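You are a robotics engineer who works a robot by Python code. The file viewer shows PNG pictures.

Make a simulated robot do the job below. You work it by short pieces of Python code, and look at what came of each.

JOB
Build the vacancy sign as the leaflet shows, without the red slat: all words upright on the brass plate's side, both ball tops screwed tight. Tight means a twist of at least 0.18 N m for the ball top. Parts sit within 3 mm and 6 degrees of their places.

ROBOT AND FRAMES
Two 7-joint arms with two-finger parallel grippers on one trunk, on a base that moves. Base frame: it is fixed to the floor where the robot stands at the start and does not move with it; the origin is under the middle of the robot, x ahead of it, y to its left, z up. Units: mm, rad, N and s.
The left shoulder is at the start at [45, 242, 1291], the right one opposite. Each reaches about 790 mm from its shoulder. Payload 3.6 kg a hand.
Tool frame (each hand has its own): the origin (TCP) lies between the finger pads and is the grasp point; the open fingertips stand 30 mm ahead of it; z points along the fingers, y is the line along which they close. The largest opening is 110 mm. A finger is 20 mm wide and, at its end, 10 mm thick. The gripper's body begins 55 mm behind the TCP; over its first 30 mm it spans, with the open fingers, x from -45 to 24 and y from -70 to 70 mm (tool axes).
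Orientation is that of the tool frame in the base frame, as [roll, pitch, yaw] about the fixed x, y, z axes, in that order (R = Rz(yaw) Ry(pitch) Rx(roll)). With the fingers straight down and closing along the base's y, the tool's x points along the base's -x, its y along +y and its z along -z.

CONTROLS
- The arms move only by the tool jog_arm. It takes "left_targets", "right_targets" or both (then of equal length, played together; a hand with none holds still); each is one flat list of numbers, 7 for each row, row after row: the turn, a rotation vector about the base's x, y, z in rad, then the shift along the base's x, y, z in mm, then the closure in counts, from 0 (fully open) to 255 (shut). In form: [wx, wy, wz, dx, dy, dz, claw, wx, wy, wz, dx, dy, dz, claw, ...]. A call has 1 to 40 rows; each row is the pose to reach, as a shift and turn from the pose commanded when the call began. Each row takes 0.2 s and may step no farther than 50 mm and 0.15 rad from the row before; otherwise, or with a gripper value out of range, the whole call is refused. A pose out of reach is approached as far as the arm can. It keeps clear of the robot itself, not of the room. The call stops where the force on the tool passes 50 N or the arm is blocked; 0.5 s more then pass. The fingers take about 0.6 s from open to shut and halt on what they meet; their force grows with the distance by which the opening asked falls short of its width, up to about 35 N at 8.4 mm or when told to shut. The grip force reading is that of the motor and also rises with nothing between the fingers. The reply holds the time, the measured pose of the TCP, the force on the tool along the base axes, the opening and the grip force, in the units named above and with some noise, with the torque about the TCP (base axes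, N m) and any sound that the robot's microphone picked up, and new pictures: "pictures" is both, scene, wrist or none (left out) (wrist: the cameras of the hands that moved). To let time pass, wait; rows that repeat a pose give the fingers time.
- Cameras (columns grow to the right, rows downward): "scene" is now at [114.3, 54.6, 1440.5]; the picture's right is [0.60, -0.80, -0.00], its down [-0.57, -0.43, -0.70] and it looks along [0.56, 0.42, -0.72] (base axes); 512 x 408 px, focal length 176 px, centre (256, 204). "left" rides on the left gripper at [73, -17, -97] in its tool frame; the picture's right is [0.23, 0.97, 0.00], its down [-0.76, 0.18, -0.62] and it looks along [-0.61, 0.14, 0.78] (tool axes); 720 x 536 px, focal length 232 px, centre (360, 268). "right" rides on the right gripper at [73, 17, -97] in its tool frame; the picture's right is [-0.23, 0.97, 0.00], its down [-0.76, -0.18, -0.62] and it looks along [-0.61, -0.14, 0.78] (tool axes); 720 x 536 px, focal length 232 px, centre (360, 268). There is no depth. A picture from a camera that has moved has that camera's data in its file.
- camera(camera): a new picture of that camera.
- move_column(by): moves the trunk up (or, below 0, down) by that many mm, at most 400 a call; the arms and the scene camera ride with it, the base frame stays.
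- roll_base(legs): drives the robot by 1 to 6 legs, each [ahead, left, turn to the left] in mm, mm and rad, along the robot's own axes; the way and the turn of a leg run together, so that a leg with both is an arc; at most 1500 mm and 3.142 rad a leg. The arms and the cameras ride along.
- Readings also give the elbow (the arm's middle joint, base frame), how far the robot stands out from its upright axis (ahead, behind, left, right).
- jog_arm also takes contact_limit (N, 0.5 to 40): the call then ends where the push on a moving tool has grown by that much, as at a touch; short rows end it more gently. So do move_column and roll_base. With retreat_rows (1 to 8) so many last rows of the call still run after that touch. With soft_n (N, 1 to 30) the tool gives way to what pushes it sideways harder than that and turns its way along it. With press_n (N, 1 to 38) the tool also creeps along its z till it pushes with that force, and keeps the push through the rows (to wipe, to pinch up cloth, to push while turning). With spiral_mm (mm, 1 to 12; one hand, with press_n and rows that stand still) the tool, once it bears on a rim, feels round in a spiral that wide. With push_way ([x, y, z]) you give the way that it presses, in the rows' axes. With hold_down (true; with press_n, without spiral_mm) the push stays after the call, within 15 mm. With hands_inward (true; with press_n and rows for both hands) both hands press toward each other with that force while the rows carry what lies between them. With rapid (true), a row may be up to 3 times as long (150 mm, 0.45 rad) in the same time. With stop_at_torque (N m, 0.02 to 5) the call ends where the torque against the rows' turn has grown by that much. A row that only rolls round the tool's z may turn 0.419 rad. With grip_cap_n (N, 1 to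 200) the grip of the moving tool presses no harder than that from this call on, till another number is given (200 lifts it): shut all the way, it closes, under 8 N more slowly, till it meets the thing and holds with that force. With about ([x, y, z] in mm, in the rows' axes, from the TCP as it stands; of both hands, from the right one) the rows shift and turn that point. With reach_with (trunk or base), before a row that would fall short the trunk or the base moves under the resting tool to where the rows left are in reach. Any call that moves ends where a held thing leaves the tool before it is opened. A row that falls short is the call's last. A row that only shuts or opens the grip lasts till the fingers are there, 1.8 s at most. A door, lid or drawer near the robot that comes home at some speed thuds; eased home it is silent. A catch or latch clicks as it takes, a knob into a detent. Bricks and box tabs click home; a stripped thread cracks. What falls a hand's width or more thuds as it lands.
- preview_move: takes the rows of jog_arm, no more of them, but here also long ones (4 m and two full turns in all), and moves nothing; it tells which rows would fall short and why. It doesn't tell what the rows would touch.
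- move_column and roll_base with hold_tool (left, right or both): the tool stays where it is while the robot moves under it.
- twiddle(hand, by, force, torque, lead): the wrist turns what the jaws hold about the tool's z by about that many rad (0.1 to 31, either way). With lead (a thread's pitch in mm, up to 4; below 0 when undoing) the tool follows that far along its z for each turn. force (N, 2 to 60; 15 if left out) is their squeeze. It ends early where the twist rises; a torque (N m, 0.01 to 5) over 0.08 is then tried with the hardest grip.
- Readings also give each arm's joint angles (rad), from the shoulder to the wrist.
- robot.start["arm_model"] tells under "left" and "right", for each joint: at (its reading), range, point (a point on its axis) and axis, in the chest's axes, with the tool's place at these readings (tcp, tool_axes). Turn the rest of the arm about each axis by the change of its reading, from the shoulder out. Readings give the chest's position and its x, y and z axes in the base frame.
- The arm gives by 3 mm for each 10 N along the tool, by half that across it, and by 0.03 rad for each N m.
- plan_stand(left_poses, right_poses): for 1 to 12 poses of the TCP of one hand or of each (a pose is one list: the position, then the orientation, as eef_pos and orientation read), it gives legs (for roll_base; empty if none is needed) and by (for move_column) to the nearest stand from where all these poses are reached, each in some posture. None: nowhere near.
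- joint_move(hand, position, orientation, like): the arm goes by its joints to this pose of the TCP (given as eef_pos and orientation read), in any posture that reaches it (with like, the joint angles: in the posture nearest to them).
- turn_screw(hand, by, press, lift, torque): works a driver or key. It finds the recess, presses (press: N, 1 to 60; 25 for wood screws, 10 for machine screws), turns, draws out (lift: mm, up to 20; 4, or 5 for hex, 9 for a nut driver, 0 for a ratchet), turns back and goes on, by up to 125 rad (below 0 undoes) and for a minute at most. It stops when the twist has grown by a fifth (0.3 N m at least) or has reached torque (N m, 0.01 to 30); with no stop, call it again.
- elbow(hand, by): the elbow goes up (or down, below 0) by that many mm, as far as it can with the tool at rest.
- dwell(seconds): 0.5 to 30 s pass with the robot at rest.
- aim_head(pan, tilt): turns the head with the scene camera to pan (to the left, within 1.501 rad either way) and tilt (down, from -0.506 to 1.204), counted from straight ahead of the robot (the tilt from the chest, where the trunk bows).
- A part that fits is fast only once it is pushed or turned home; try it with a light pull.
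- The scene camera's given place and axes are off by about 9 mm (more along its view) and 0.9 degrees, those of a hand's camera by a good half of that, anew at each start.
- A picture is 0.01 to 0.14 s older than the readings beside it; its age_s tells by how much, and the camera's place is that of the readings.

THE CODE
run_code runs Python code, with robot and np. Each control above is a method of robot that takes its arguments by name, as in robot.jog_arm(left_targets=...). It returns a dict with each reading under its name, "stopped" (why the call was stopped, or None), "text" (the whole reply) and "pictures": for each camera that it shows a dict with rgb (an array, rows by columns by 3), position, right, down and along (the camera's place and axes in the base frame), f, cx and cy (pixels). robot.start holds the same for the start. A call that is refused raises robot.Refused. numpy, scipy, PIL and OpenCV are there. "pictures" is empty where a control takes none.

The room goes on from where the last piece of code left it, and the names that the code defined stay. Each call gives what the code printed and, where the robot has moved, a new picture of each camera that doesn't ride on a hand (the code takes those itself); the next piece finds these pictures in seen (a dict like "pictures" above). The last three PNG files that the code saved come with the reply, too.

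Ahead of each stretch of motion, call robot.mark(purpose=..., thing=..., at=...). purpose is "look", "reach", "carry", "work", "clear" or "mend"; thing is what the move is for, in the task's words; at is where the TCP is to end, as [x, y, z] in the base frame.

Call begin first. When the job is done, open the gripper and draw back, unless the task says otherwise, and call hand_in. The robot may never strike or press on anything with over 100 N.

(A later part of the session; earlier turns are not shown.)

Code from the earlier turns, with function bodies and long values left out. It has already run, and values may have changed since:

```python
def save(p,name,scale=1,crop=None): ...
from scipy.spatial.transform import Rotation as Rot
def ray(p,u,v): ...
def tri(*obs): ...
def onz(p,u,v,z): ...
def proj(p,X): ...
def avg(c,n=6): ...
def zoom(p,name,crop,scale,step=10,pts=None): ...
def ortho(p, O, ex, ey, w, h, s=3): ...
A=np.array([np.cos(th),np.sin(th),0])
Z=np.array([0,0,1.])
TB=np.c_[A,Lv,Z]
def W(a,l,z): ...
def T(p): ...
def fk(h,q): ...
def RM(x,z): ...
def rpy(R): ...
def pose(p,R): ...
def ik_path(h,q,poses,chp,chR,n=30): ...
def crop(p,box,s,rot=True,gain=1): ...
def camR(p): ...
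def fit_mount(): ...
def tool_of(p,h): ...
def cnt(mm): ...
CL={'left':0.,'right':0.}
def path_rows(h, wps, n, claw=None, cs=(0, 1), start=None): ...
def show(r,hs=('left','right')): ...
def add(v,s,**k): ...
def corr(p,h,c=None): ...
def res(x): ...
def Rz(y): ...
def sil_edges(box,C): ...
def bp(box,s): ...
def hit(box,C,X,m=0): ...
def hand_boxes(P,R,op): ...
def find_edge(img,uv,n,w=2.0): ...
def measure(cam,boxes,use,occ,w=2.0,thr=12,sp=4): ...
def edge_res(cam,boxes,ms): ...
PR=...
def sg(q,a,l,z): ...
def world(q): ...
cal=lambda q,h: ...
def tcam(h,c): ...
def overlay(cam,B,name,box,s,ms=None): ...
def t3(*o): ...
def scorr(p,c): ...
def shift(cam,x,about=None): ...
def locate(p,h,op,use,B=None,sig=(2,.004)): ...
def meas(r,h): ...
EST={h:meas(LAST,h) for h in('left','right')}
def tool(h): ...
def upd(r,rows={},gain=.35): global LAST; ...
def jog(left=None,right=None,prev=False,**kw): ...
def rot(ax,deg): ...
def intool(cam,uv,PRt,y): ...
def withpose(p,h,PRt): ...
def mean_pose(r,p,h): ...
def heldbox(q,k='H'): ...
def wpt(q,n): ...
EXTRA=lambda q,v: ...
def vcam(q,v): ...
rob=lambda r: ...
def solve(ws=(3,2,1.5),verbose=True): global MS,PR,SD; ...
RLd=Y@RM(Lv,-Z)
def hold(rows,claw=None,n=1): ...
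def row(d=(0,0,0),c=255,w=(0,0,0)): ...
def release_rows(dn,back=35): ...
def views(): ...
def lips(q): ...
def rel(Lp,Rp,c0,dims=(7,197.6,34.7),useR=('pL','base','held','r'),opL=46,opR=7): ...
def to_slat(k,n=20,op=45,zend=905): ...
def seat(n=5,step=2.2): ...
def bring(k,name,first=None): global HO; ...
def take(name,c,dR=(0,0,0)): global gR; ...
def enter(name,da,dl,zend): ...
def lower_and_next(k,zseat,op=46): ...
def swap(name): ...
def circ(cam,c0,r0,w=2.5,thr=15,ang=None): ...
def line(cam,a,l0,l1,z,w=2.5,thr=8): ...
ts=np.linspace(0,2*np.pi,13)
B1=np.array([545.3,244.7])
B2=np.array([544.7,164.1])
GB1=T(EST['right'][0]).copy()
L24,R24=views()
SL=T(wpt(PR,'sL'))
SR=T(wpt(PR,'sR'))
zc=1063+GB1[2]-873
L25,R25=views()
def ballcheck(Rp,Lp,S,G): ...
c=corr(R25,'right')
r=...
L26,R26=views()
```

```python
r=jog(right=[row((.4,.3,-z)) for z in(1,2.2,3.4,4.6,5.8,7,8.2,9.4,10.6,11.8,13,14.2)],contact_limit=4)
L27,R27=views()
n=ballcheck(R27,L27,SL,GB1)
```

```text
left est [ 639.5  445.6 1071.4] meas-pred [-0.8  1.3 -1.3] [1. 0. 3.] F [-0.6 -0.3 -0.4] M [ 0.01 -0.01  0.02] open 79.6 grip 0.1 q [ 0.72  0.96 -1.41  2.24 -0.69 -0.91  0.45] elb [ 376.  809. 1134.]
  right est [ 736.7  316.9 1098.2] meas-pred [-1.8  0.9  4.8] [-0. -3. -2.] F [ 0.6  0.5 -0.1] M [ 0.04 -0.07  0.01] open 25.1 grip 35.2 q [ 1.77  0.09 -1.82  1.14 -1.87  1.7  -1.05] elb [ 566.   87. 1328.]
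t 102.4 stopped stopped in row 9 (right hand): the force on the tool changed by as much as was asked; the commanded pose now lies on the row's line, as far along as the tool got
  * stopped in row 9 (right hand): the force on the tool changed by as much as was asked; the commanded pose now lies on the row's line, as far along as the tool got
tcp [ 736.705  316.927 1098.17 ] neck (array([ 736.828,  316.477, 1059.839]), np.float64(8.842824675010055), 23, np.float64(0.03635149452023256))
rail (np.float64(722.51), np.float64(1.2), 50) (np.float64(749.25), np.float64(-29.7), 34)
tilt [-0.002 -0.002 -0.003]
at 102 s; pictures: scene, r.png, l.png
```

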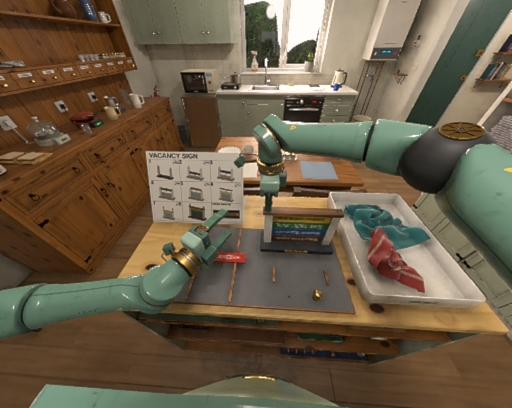

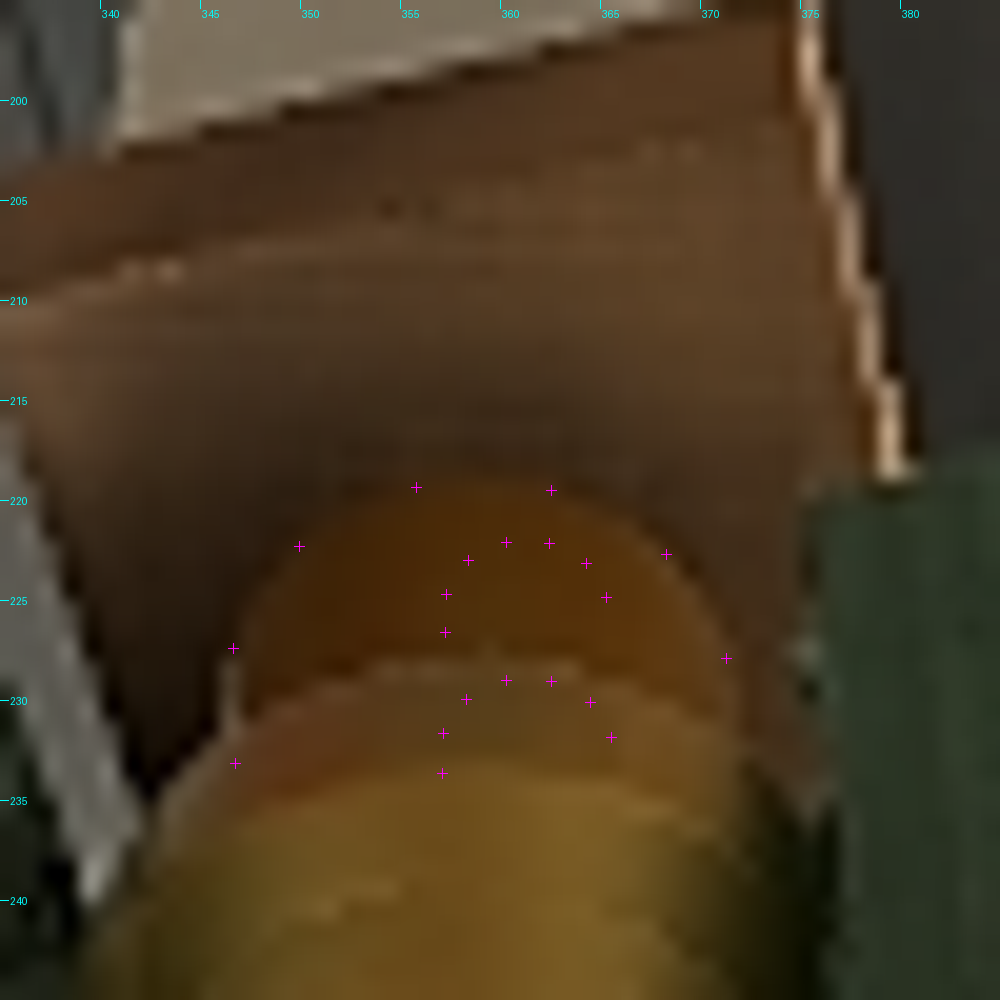

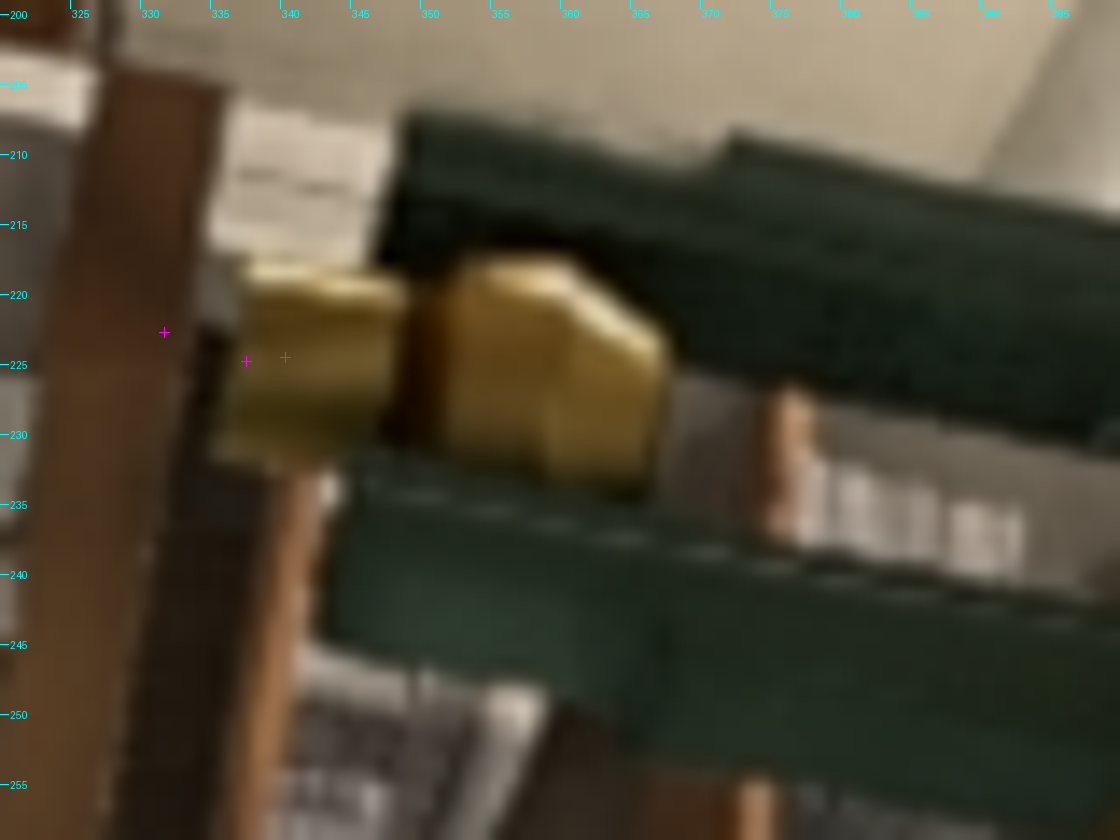

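```python
robot.mark(purpose="work",thing="ball top",at=(EST['right'][0]-4*Z).tolist())
r=robot.twiddle(hand='right',by=31,force=15,torque=0.27,lead=1.0)
print(r['text'])
def reset(r):
    global LAST;LAST=r
    EST['right']=meas(r,'right');CL['right']=cnt(r['right_opening']);print(T(EST['right'][0]),T(EST['right'][1][:,0]))
reset(r)
L28,R28=views();save(R28,'r.png',1.5)
zoom(corr(L28,'left'),'l.png',(320,199,400,259),14,5,[W(*SL),W(SL[0],SL[1],1052.5)])
```

```text
time: 159.8
left_eef_pos: [544.8, 556.0, 1070.0]
left_orientation: [1.571, -0.001, 1.236]
left_wrist_force: [0.5, 0.7, 0.1]
left_mean force: [-0.03, 0.28, -0.15]
left_moment: [0.01, -0.02, -0.02]
left_opening: 79.6
left_grasp_force: 0.0
left_joint angles: [0.719, 0.958, -1.412, 2.241, -0.691, -0.913, 0.447]
left_elbow: [220.6, 864.2, 1133.6]
right_eef_pos: [666.8, 446.6, 1093.3]
right_orientation: [3.133, 0.0, -1.652]
right_wrist_force: [-0.6, -0.6, 0.6]
right_mean force: [0.44, -0.21, -0.29]
right_moment: [0.01, 0.0, 0.02]
right_opening: 40.0
right_grasp_force: 0.0
right_joint angles: [1.775, 0.087, -1.833, 1.141, -1.847, 1.682, 2.347]
right_elbow: [540.4, 189.9, 1327.7]
trunk travel left (down, up): [-407.0, 356.0]
robot x, y, heading: [143.7, 358.0, 0.191]
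stands out: [590.0, 326.0, 546.0, 313.0]
chest position: [168.2, 362.5, 1293.3]
chest axes: [[0.9797, 0.1884, -0.0692], [-0.1889, 0.982, -0.0002], [0.0679, 0.0132, 0.9976]]
head pan, tilt: [0.049, 0.75]
fingers rolled: 25.307
strokes: 10
stopped: the twist at the wrist rose to the torque asked for
[ 737.038  316.077 1094.018] [-0.263 -0.965 -0.   ]
at 160 s; pictures: scene, r.png, l.png
```

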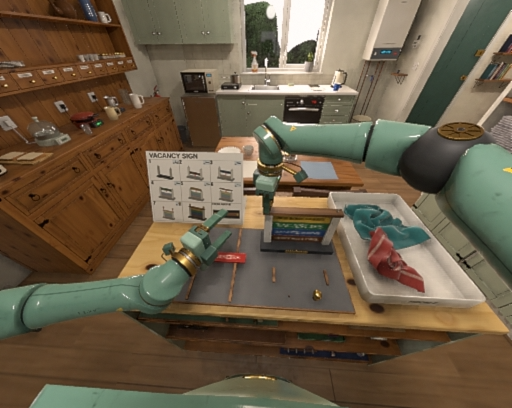

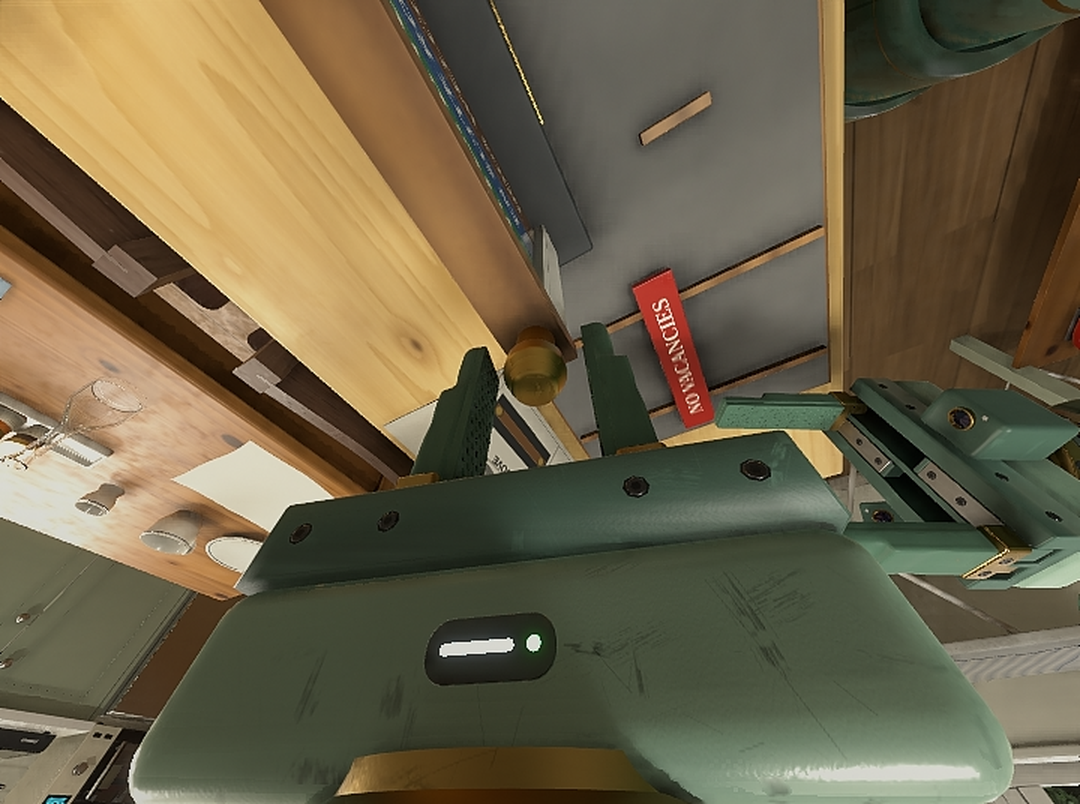

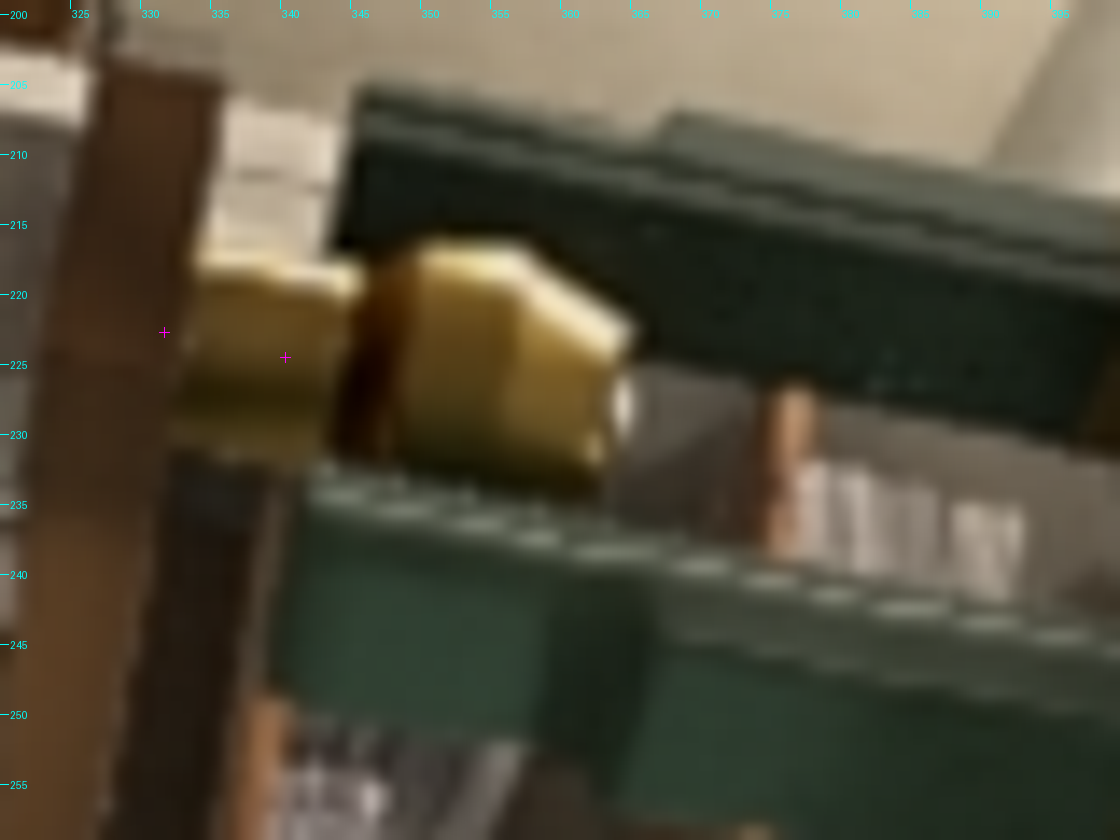

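```python
Rb=RM(-A,-Z);R0e=EST['right'][1]
rr=path_rows('right',[(W(737,316,1138),R0e),(W(640,245,1120),Rz(-1.1)@Rb),(W(*B2,985),Rb),(W(*B2,937),Rb)],23,cnt(44))
if jog(right=rr,prev=True):
    robot.mark(purpose="reach",thing="ball top",at=W(*B2,911).tolist())
    r=jog(right=rr)
    L29,R29=views();save(R29,'r.png',1.5)
    c=corr(R29,'right')
    zoom(c,'s.png',(300,180,420,300),9,10,[W(*B2,897.3)]+[W(B2[0]+13*np.cos(t),B2[1]+13*np.sin(t),897.3) for t in ts]+[W(B2[0]+8.7*np.cos(t),B2[1]+8.7*np.sin(t),873) for t in ts[3:10]])
    print(circ(c,(*B2,873),8.6,ang=np.radians(np.linspace(95,235,25)),thr=6))
```

```text
right hand would fall short: row 9, 10, 11, 12, 13, 14, 15, 16, 17, 18, 19, 20, 21, 22, 23 (row 9: joint 5, 7 at its end (1 is at the shoulder); short by 9.0 mm and 0.175 rad; another posture of the arm reaches the last pose; with reach_with the robot looks for a place from which the rows are in reach)
at 160 s; pictures: scene
```

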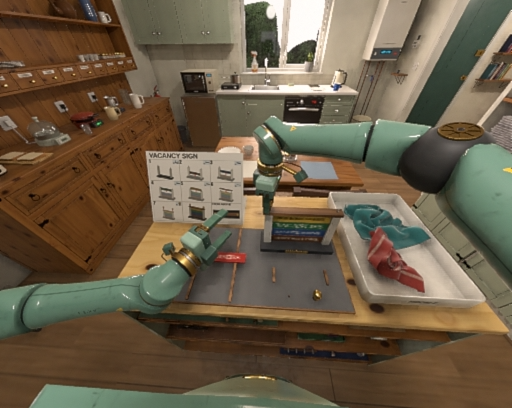

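```python
Rb=RM(A,-Z)
rr=path_rows('right',[(W(737,316,1138),R0e),(W(640,245,1120),Rz(-1.1)@Rb),(W(*B2,985),Rb),(W(*B2,937),Rb)],23,cnt(44))
if jog(right=rr,prev=True):
    robot.mark(purpose="reach",thing="ball top",at=W(*B2,911).tolist())
    r=jog(right=rr)
    L29,R29=views();save(R29,'r.png',1.5)
    c=corr(R29,'right')
    zoom(c,'s.png',(300,180,420,300),9,10,[W(*B2,897.3)]+[W(B2[0]+13*np.cos(t),B2[1]+13*np.sin(t),897.3) for t in ts]+[W(B2[0]+8.7*np.sin(t),B2[1]+8.7*np.cos(t),873) for t in ts[:7]])
    print(circ(c,(*B2,873),8.6,ang=np.radians(np.linspace(-85,55,25)),thr=6))
```

```text
every row is in reach
  left est [ 639.5  445.6 1071.4] meas-pred [-0.9  1.1 -1.1] [1. 0. 3.] F [-0.5 -0.8 -0.4] M [-0.   -0.02  0.02] open 79.6 grip 0.1 q [ 0.72  0.96 -1.41  2.24 -0.69 -0.91  0.44] elb [ 377.  806. 1132.]
  right est [544.4 164.3 936.9] meas-pred [-1.   0.6 -0.3] [2. 1. 3.] F [ 0.   0.2 -0.2] M [0.   0.01 0.01] open 43.1 grip 0.0 q [ 1.67  0.63 -2.21  2.13 -2.25  1.22  1.25] elb [ 521.  -78. 1283.]
t 164.9 stopped None
(array([545.56 , 163.216, 873.   ]), np.float64(8.884853159665639), 25, np.float64(0.07022105853144645))
at 165 s; pictures: scene, r.png, s.png
```

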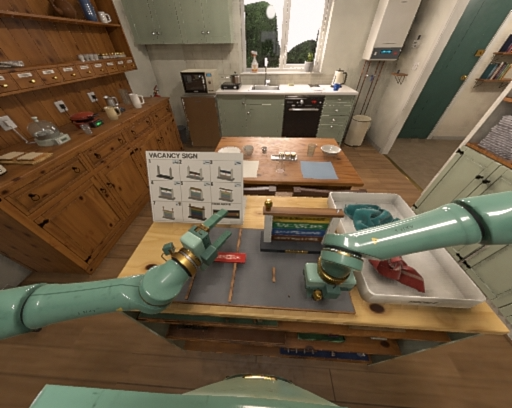

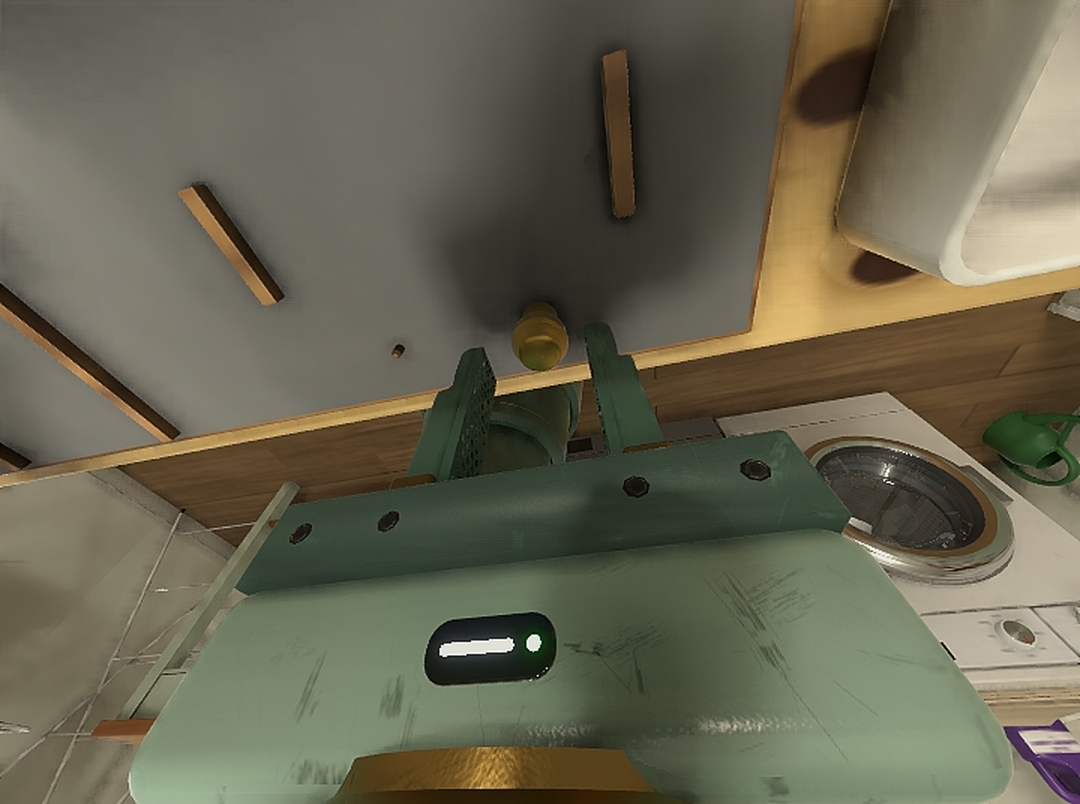

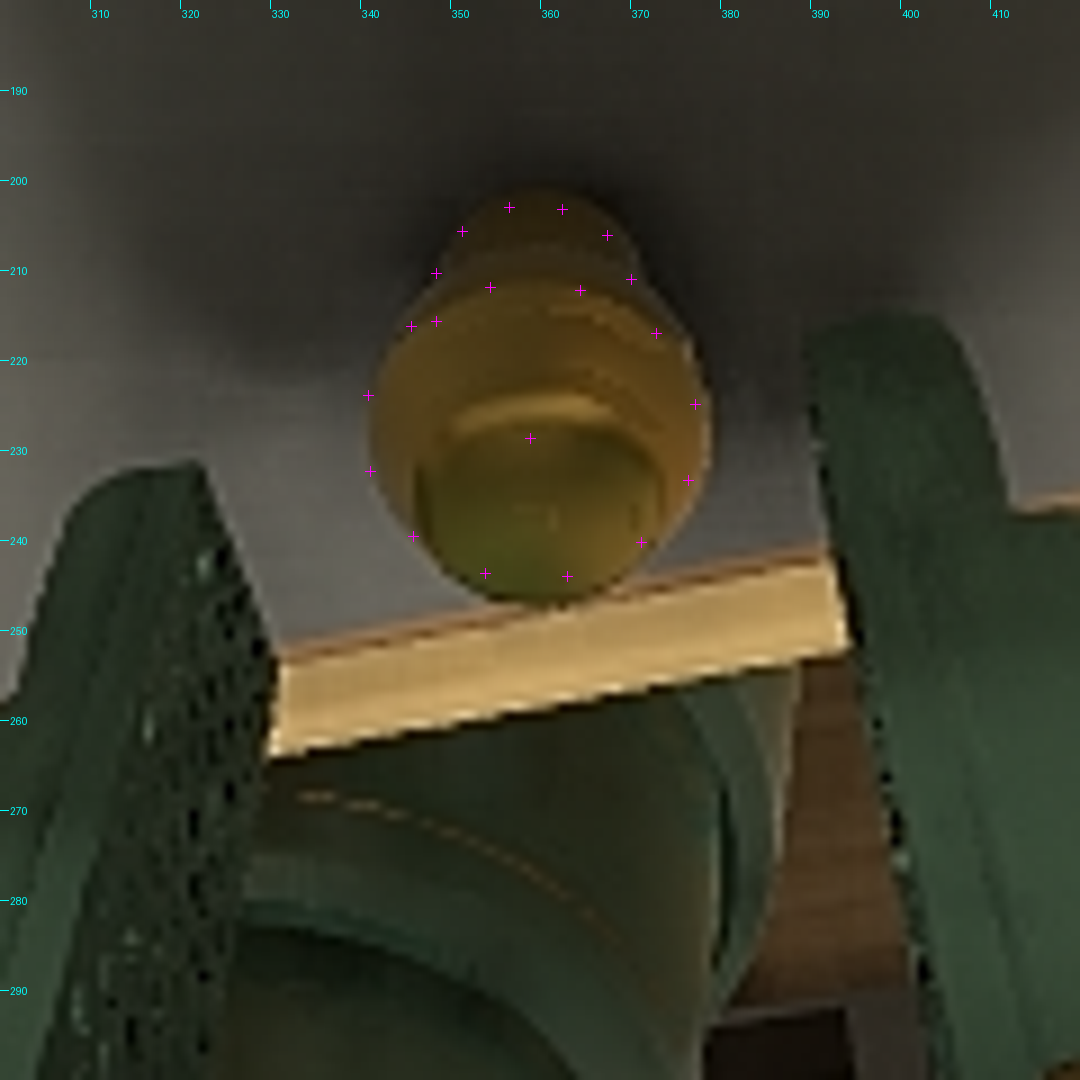

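```python
r=jog(right=hold(path_rows('right',[(W(545.6,163.3,911),Rb)],4,cnt(36)),255))
GB2=T(EST['right'][0]).copy()
L30,R30=views()
zoom(corr(R30,'right'),'s.png',(300,190,420,310),9,10)
assert 22<r['right_opening']<29
zc=1063+GB2[2]-873
robot.mark(purpose="carry",thing="ball top",at=W(SR[0],SR[1],zc).tolist())
rr=path_rows('right',[(W(545.6,163.3,965),Rb),(W(640,125,zc+30),Rz(1.0)@Rb),(W(SR[0],SR[1],zc+40),RLd),(W(SR[0],SR[1],zc+22),RLd)],21)
assert jog(right=rr,prev=True)
r=jog(right=rr)
L31,R31=views()
n=ballcheck(R31,L31,SR,GB2)
```

```text
left est [ 639.5  445.6 1071.4] meas-pred [-0.9  1.  -1.2] [1. 0. 3.] F [0.5 0.6 0. ] M [ 0.02 -0.   -0.03] open 79.6 grip 0.1 q [ 0.72  0.96 -1.41  2.24 -0.69 -0.91  0.44] elb [ 377.  806. 1132.]
  right est [546.1 163.5 911.1] meas-pred [1.3 0.5 0.4] [1. 2. 3.] F [-0.4 -0.   0.2] M [-0.01 -0.05 -0.03] open 25.5 grip 34.8 q [ 1.6   0.61 -2.22  2.06 -2.28  1.18  1.25] elb [ 521.  -73. 1265.]
t 166.5 stopped None
every row is in reach
  left est [ 639.5  445.6 1071.4] meas-pred [-0.7  1.  -0.9] [ 1. -1.  3.] F [ 0.3  0.3 -0.3] M [-0.   -0.02  0.01] open 79.6 grip 0.1 q [ 0.72  0.96 -1.41  2.24 -0.69 -0.91  0.45] elb [ 375.  806. 1136.]
  right est [ 737.9   97.5 1123. ] meas-pred [-0.2 -1.8 -0.4] [5. 3. 6.] F [ 0.6 -0.3  0. ] M [ 0.02  0.03 -0.03] open 25.5 grip 35.2 q [ 2.07  0.58 -2.2   1.47 -1.58  1.49 -1.3 ] elb [ 513.  -67. 1391.]
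t 171.5 stopped None
tcp [ 737.864   97.483 1122.969] neck (array([ 737.893,   95.987, 1084.846]), np.float64(8.799727179871697), 25, np.float64(0.04409648506633346))
rail (np.float64(723.88), np.float64(-4.6), 50) (np.float64(753.51), np.float64(-1.4), 50)
tilt [0.002 0.001 0.002]
at 171 s; pictures: scene, s.png, r.png, l.png
```

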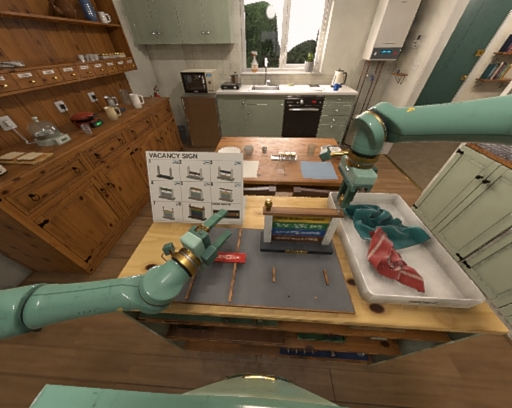

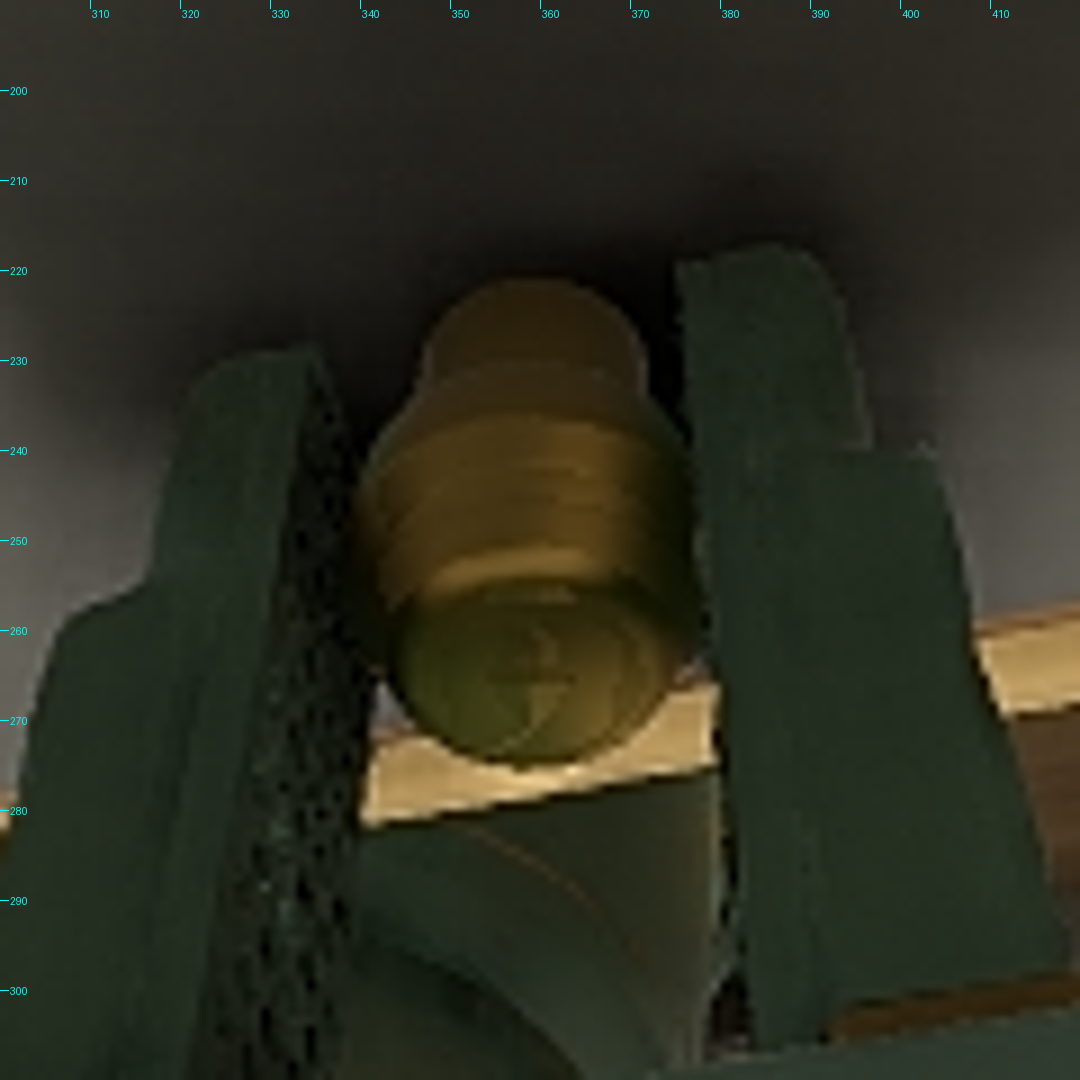

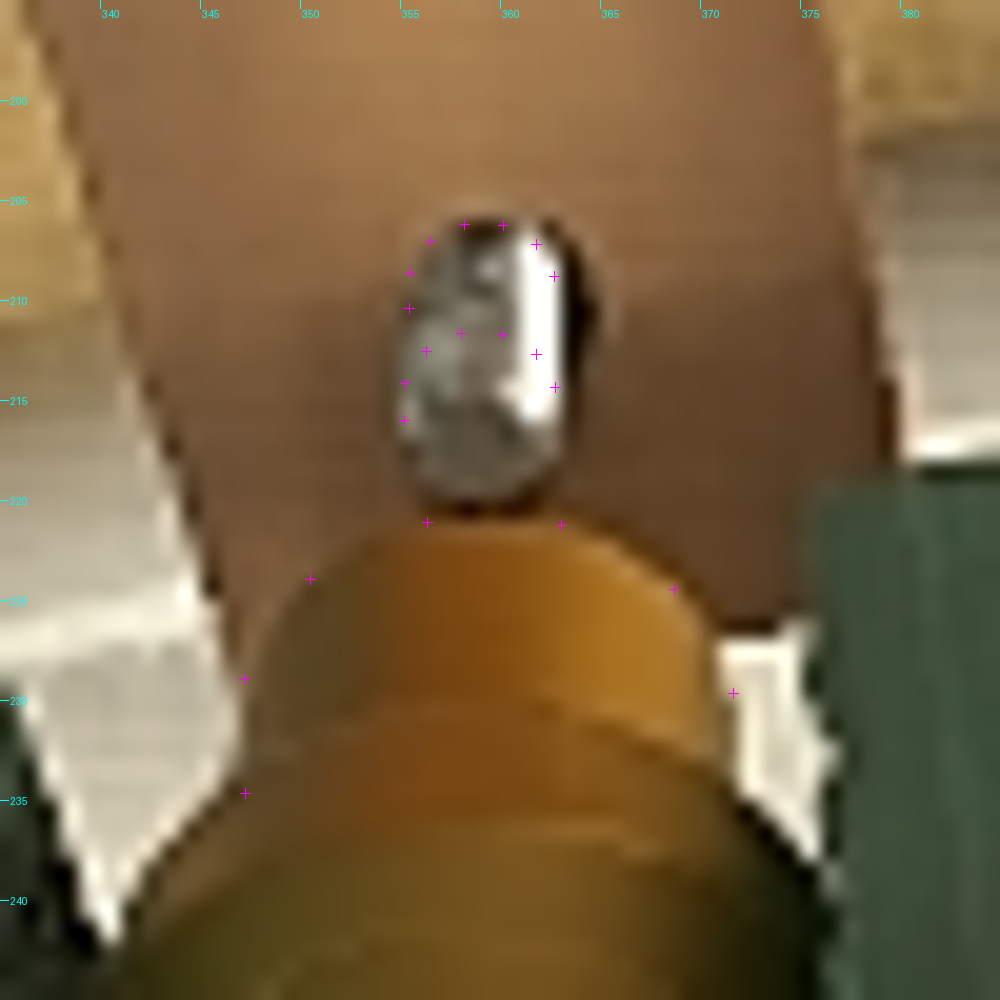

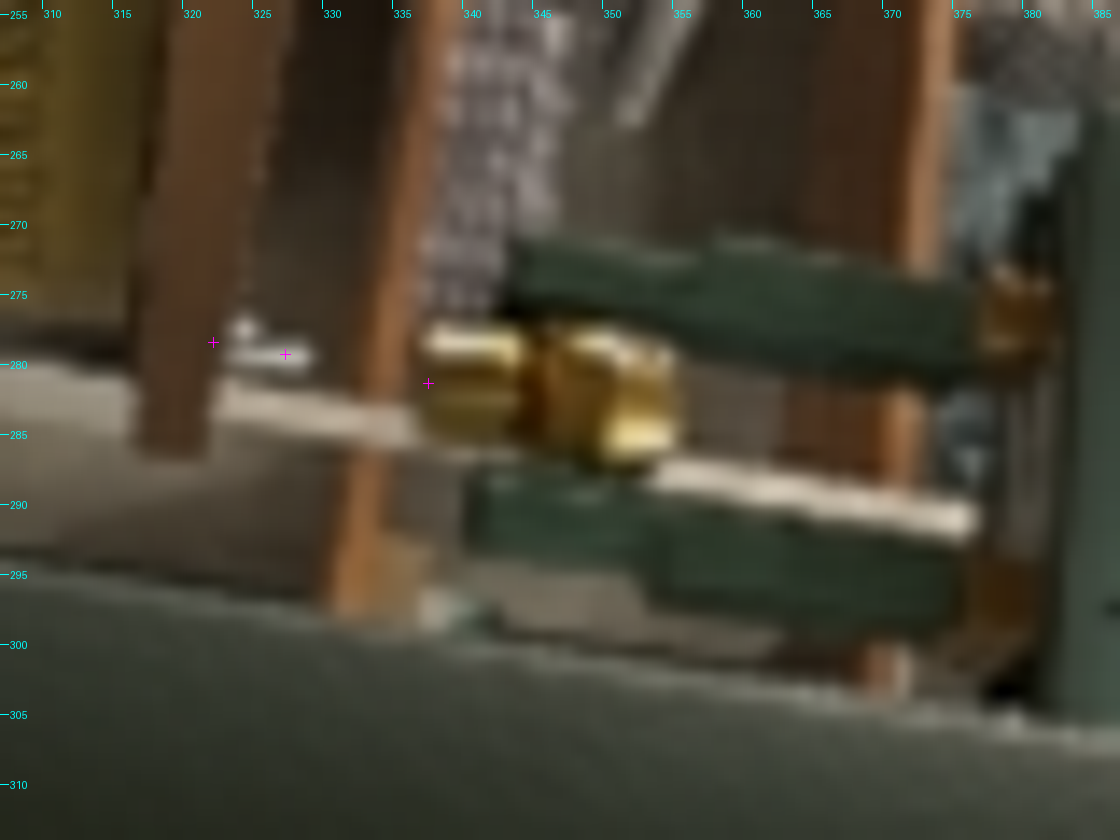

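```python
r=jog(right=[row((.15,1.1,-3))]+[row((.3,2.2,-z)) for z in(8,12.5,15.5,17.5,19,20.3,21.6,22.9,24.2,25.5,26.8,28.1,29.4)],contact_limit=4)
L32,R32=views()
n=ballcheck(R32,L32,SR,GB2)
```

```text
left est [ 639.5  445.6 1071.4] meas-pred [-1.2  1.  -1.1] [ 1. -1.  3.] F [0.4 0.1 0. ] M [-0.01  0.05 -0.03] open 79.6 grip 0.0 q [ 0.72  0.96 -1.41  2.24 -0.69 -0.91  0.45] elb [ 376.  806. 1136.]
  right est [ 738.1   99.3 1096.7] meas-pred [-0.1 -0.4  3.1] [3. 2. 3.] F [-3.  -0.2 -1.8] M [0.   0.01 0.03] open 25.5 grip 34.8 q [ 2.02  0.57 -2.2   1.47 -1.6   1.44 -1.26] elb [ 518.  -63. 1377.]
t 174.7 stopped stopped in row 13 (right hand): the force on the tool changed by as much as was asked; the commanded pose now lies on the row's line, as far along as the tool got
  * stopped in row 13 (right hand): the force on the tool changed by as much as was asked; the commanded pose now lies on the row's line, as far along as the tool got
tcp [ 738.052   99.312 1096.669] neck (array([ 737.972,   97.481, 1058.546]), np.float64(9.004431630184762), 23, np.float64(0.028169173959259552))
rail (np.float64(721.77), np.float64(17.5), 50) (np.float64(748.71), np.float64(46.7), 40)
tilt [0.005 0.003 0.005]
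at 175 s; pictures: scene, r.png, l.png
```

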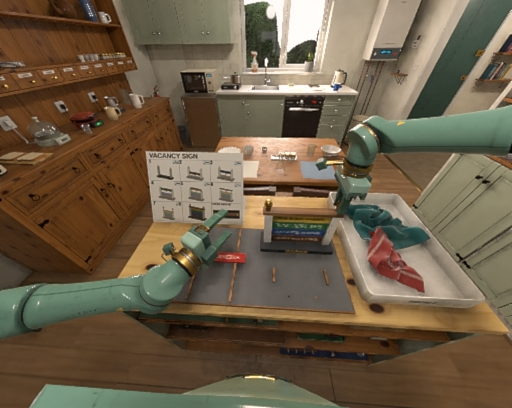

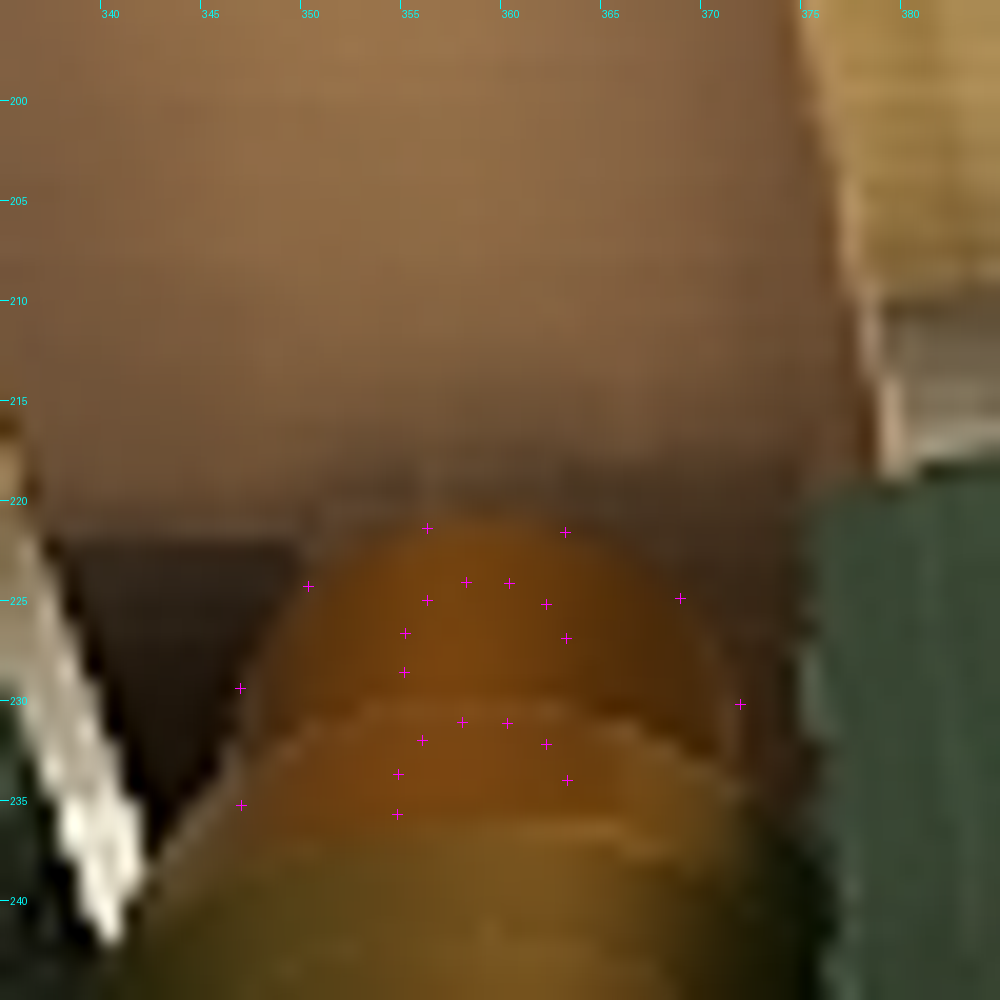

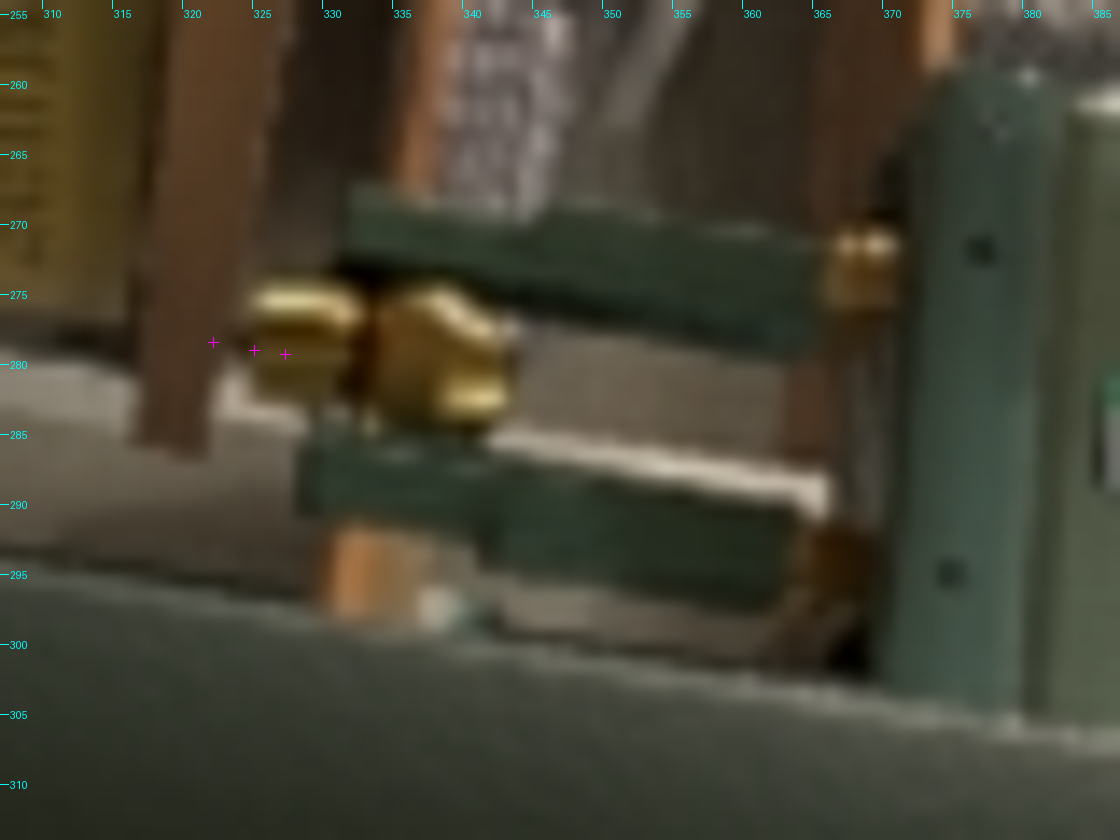

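```python
robot.mark(purpose="work",thing="ball top",at=(EST['right'][0]-4*Z).tolist())
N=18;ang=2.6;off=np.array([0,-1.25,0])
rows=[row((-.4*min(1,(i+1)/3),0,-.7*min(1,(i+1)/3)-ang*(i+1)/N/(2*np.pi)),w=(0,0,-ang*(i+1)/N)) for i in range(N)]
r=jog(right=rows,about=W(*off).tolist(),stop_at_torque=0.2)
if not r['stopped']:
    d=Rz(-ang)@off
    r=jog(right=[row(c=cnt(33)),row(d,c=cnt(33))])
L33,R33=views()
zoom(corr(R33,'right'),'s.png',(300,190,420,310),9,10)
zoom(corr(L33,'left'),'l.png',(307,254,387,314),14,5)
```

```text
left est [ 639.5  445.6 1071.4] meas-pred [-0.9  0.7 -1.2] [1. 0. 3.] F [ 0.1 -0.5 -0.1] M [ 0.01 -0.01  0.  ] open 79.6 grip 0.0 q [ 0.72  0.96 -1.41  2.24 -0.7  -0.91  0.45] elb [ 376.  806. 1136.]
  right est [ 738.    95.4 1095.9] meas-pred [ 0.3 -3.9  0.4] [-1. -0. -8.] F [ 1.  -2.5  1.2] M [-0.05 -0.    0.04] open 25.5 grip 34.8 q [ 1.99  0.59 -2.15  1.47 -1.66  1.47  1.35] elb [ 516.  -70. 1371.]
t 178.6 stopped None
  left est [ 639.5  445.6 1071.4] meas-pred [-0.8  1.1 -1.1] [ 1. -1.  3.] F [-0.1  0.1 -0.1] M [ 0.05 -0.01  0.  ] open 79.6 grip 0.0 q [ 0.72  0.96 -1.41  2.24 -0.7  -0.91  0.45] elb [ 378.  805. 1132.]
  right est [ 737.4   97.3 1095.9] meas-pred [ 0.2  2.3 -0.2] [8. 1. 7.] F [-0.4  0.2  0.1] M [-0.01 -0.01  0.03] open 33.0 grip 0.0 q [ 2.    0.58 -2.18  1.48 -1.63  1.44  1.35] elb [ 514.  -66. 1376.]
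t 180.1 stopped None
at 180 s; pictures: scene, s.png, l.png
```

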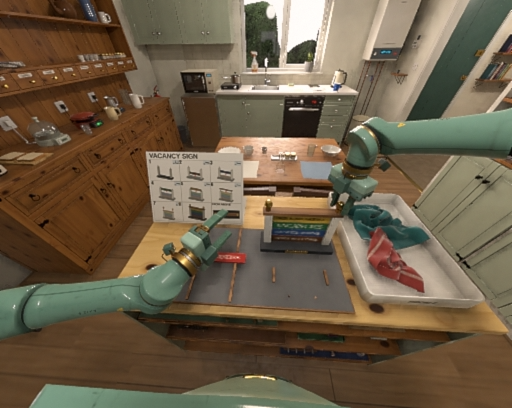

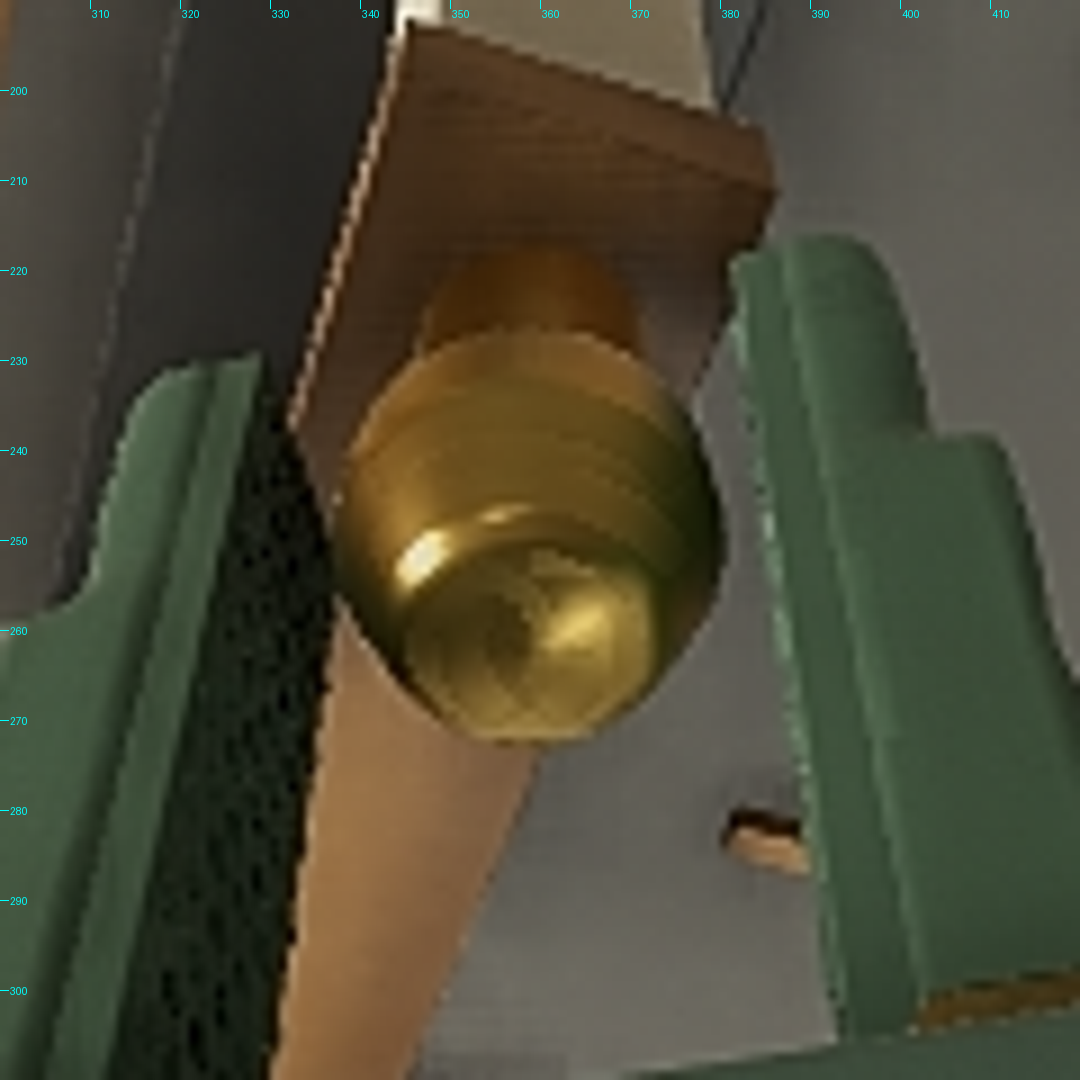

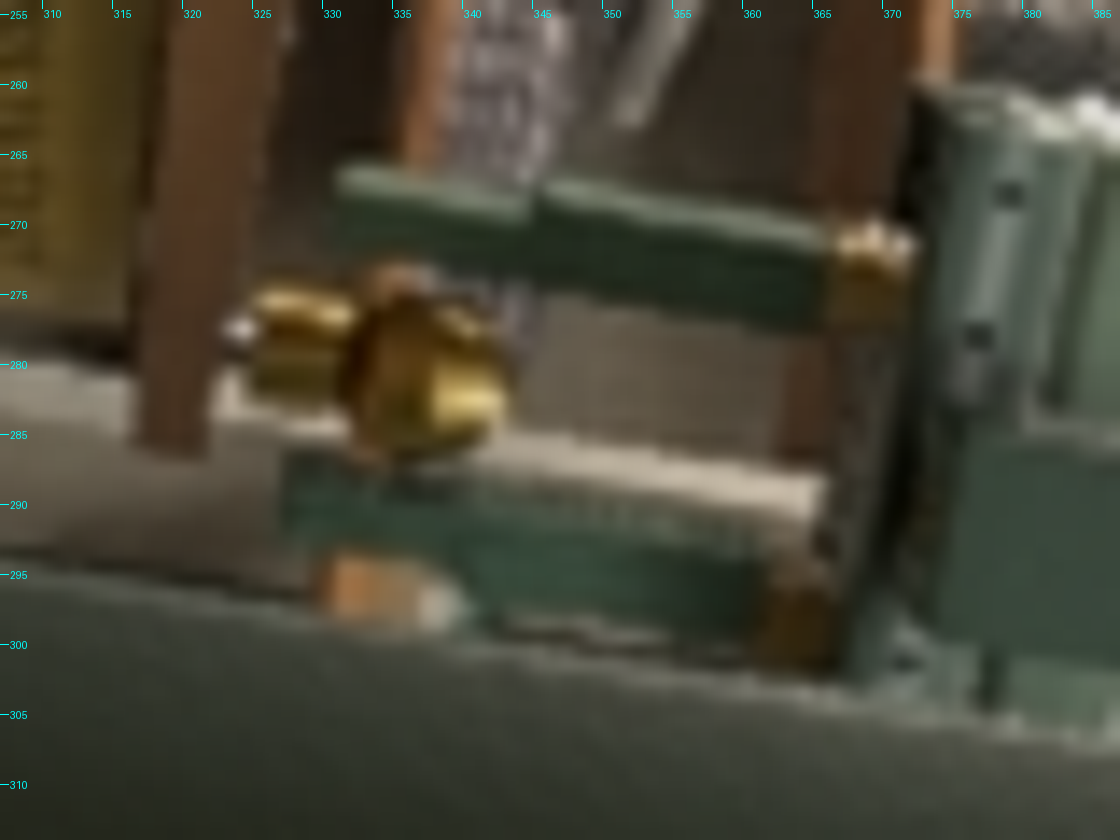

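```python
r=robot.twiddle(hand='right',by=31,force=15,torque=0.27,lead=1.0)
print(r['text'][r['text'].find('right_eef'):]);reset(r)
L34,R34=views();save(R34,'r.png',1.5)
zoom(corr(L34,'left'),'l.png',(290,195,390,305),11,5)
zoom(corr(R34,'right'),'s.png',(300,190,420,310),9,10)
```

```text
right_eef_pos: [708.2, 231.2, 1093.2]
right_orientation: [-3.14, 0.002, -1.432]
right_wrist_force: [0.0, -0.2, 0.1]
right_mean force: [-0.64, 0.08, -0.07]
right_moment: [0.02, 0.02, -0.02]
right_opening: 39.9
right_grasp_force: 0.1
right_joint angles: [1.688, 0.679, -1.676, 1.471, -2.093, 1.81, 1.847]
right_elbow: [522.0, 9.8, 1302.1]
trunk travel left (down, up): [-408.0, 355.0]
robot x, y, heading: [143.7, 358.0, 0.191]
stands out: [586.0, 326.0, 546.0, 484.0]
chest position: [167.8, 363.1, 1293.4]
chest axes: [[0.9797, 0.1885, -0.0685], [-0.1889, 0.982, 0.0], [0.0673, 0.013, 0.9976]]
head pan, tilt: [0.049, 0.75]
fingers rolled: 22.515
strokes: 9
stopped: the twist at the wrist rose to the torque asked for
[ 738.011   97.134 1093.755] [-0.047 -0.999 -0.002]
at 237 s; pictures: scene, r.png, l.png, s.png
```

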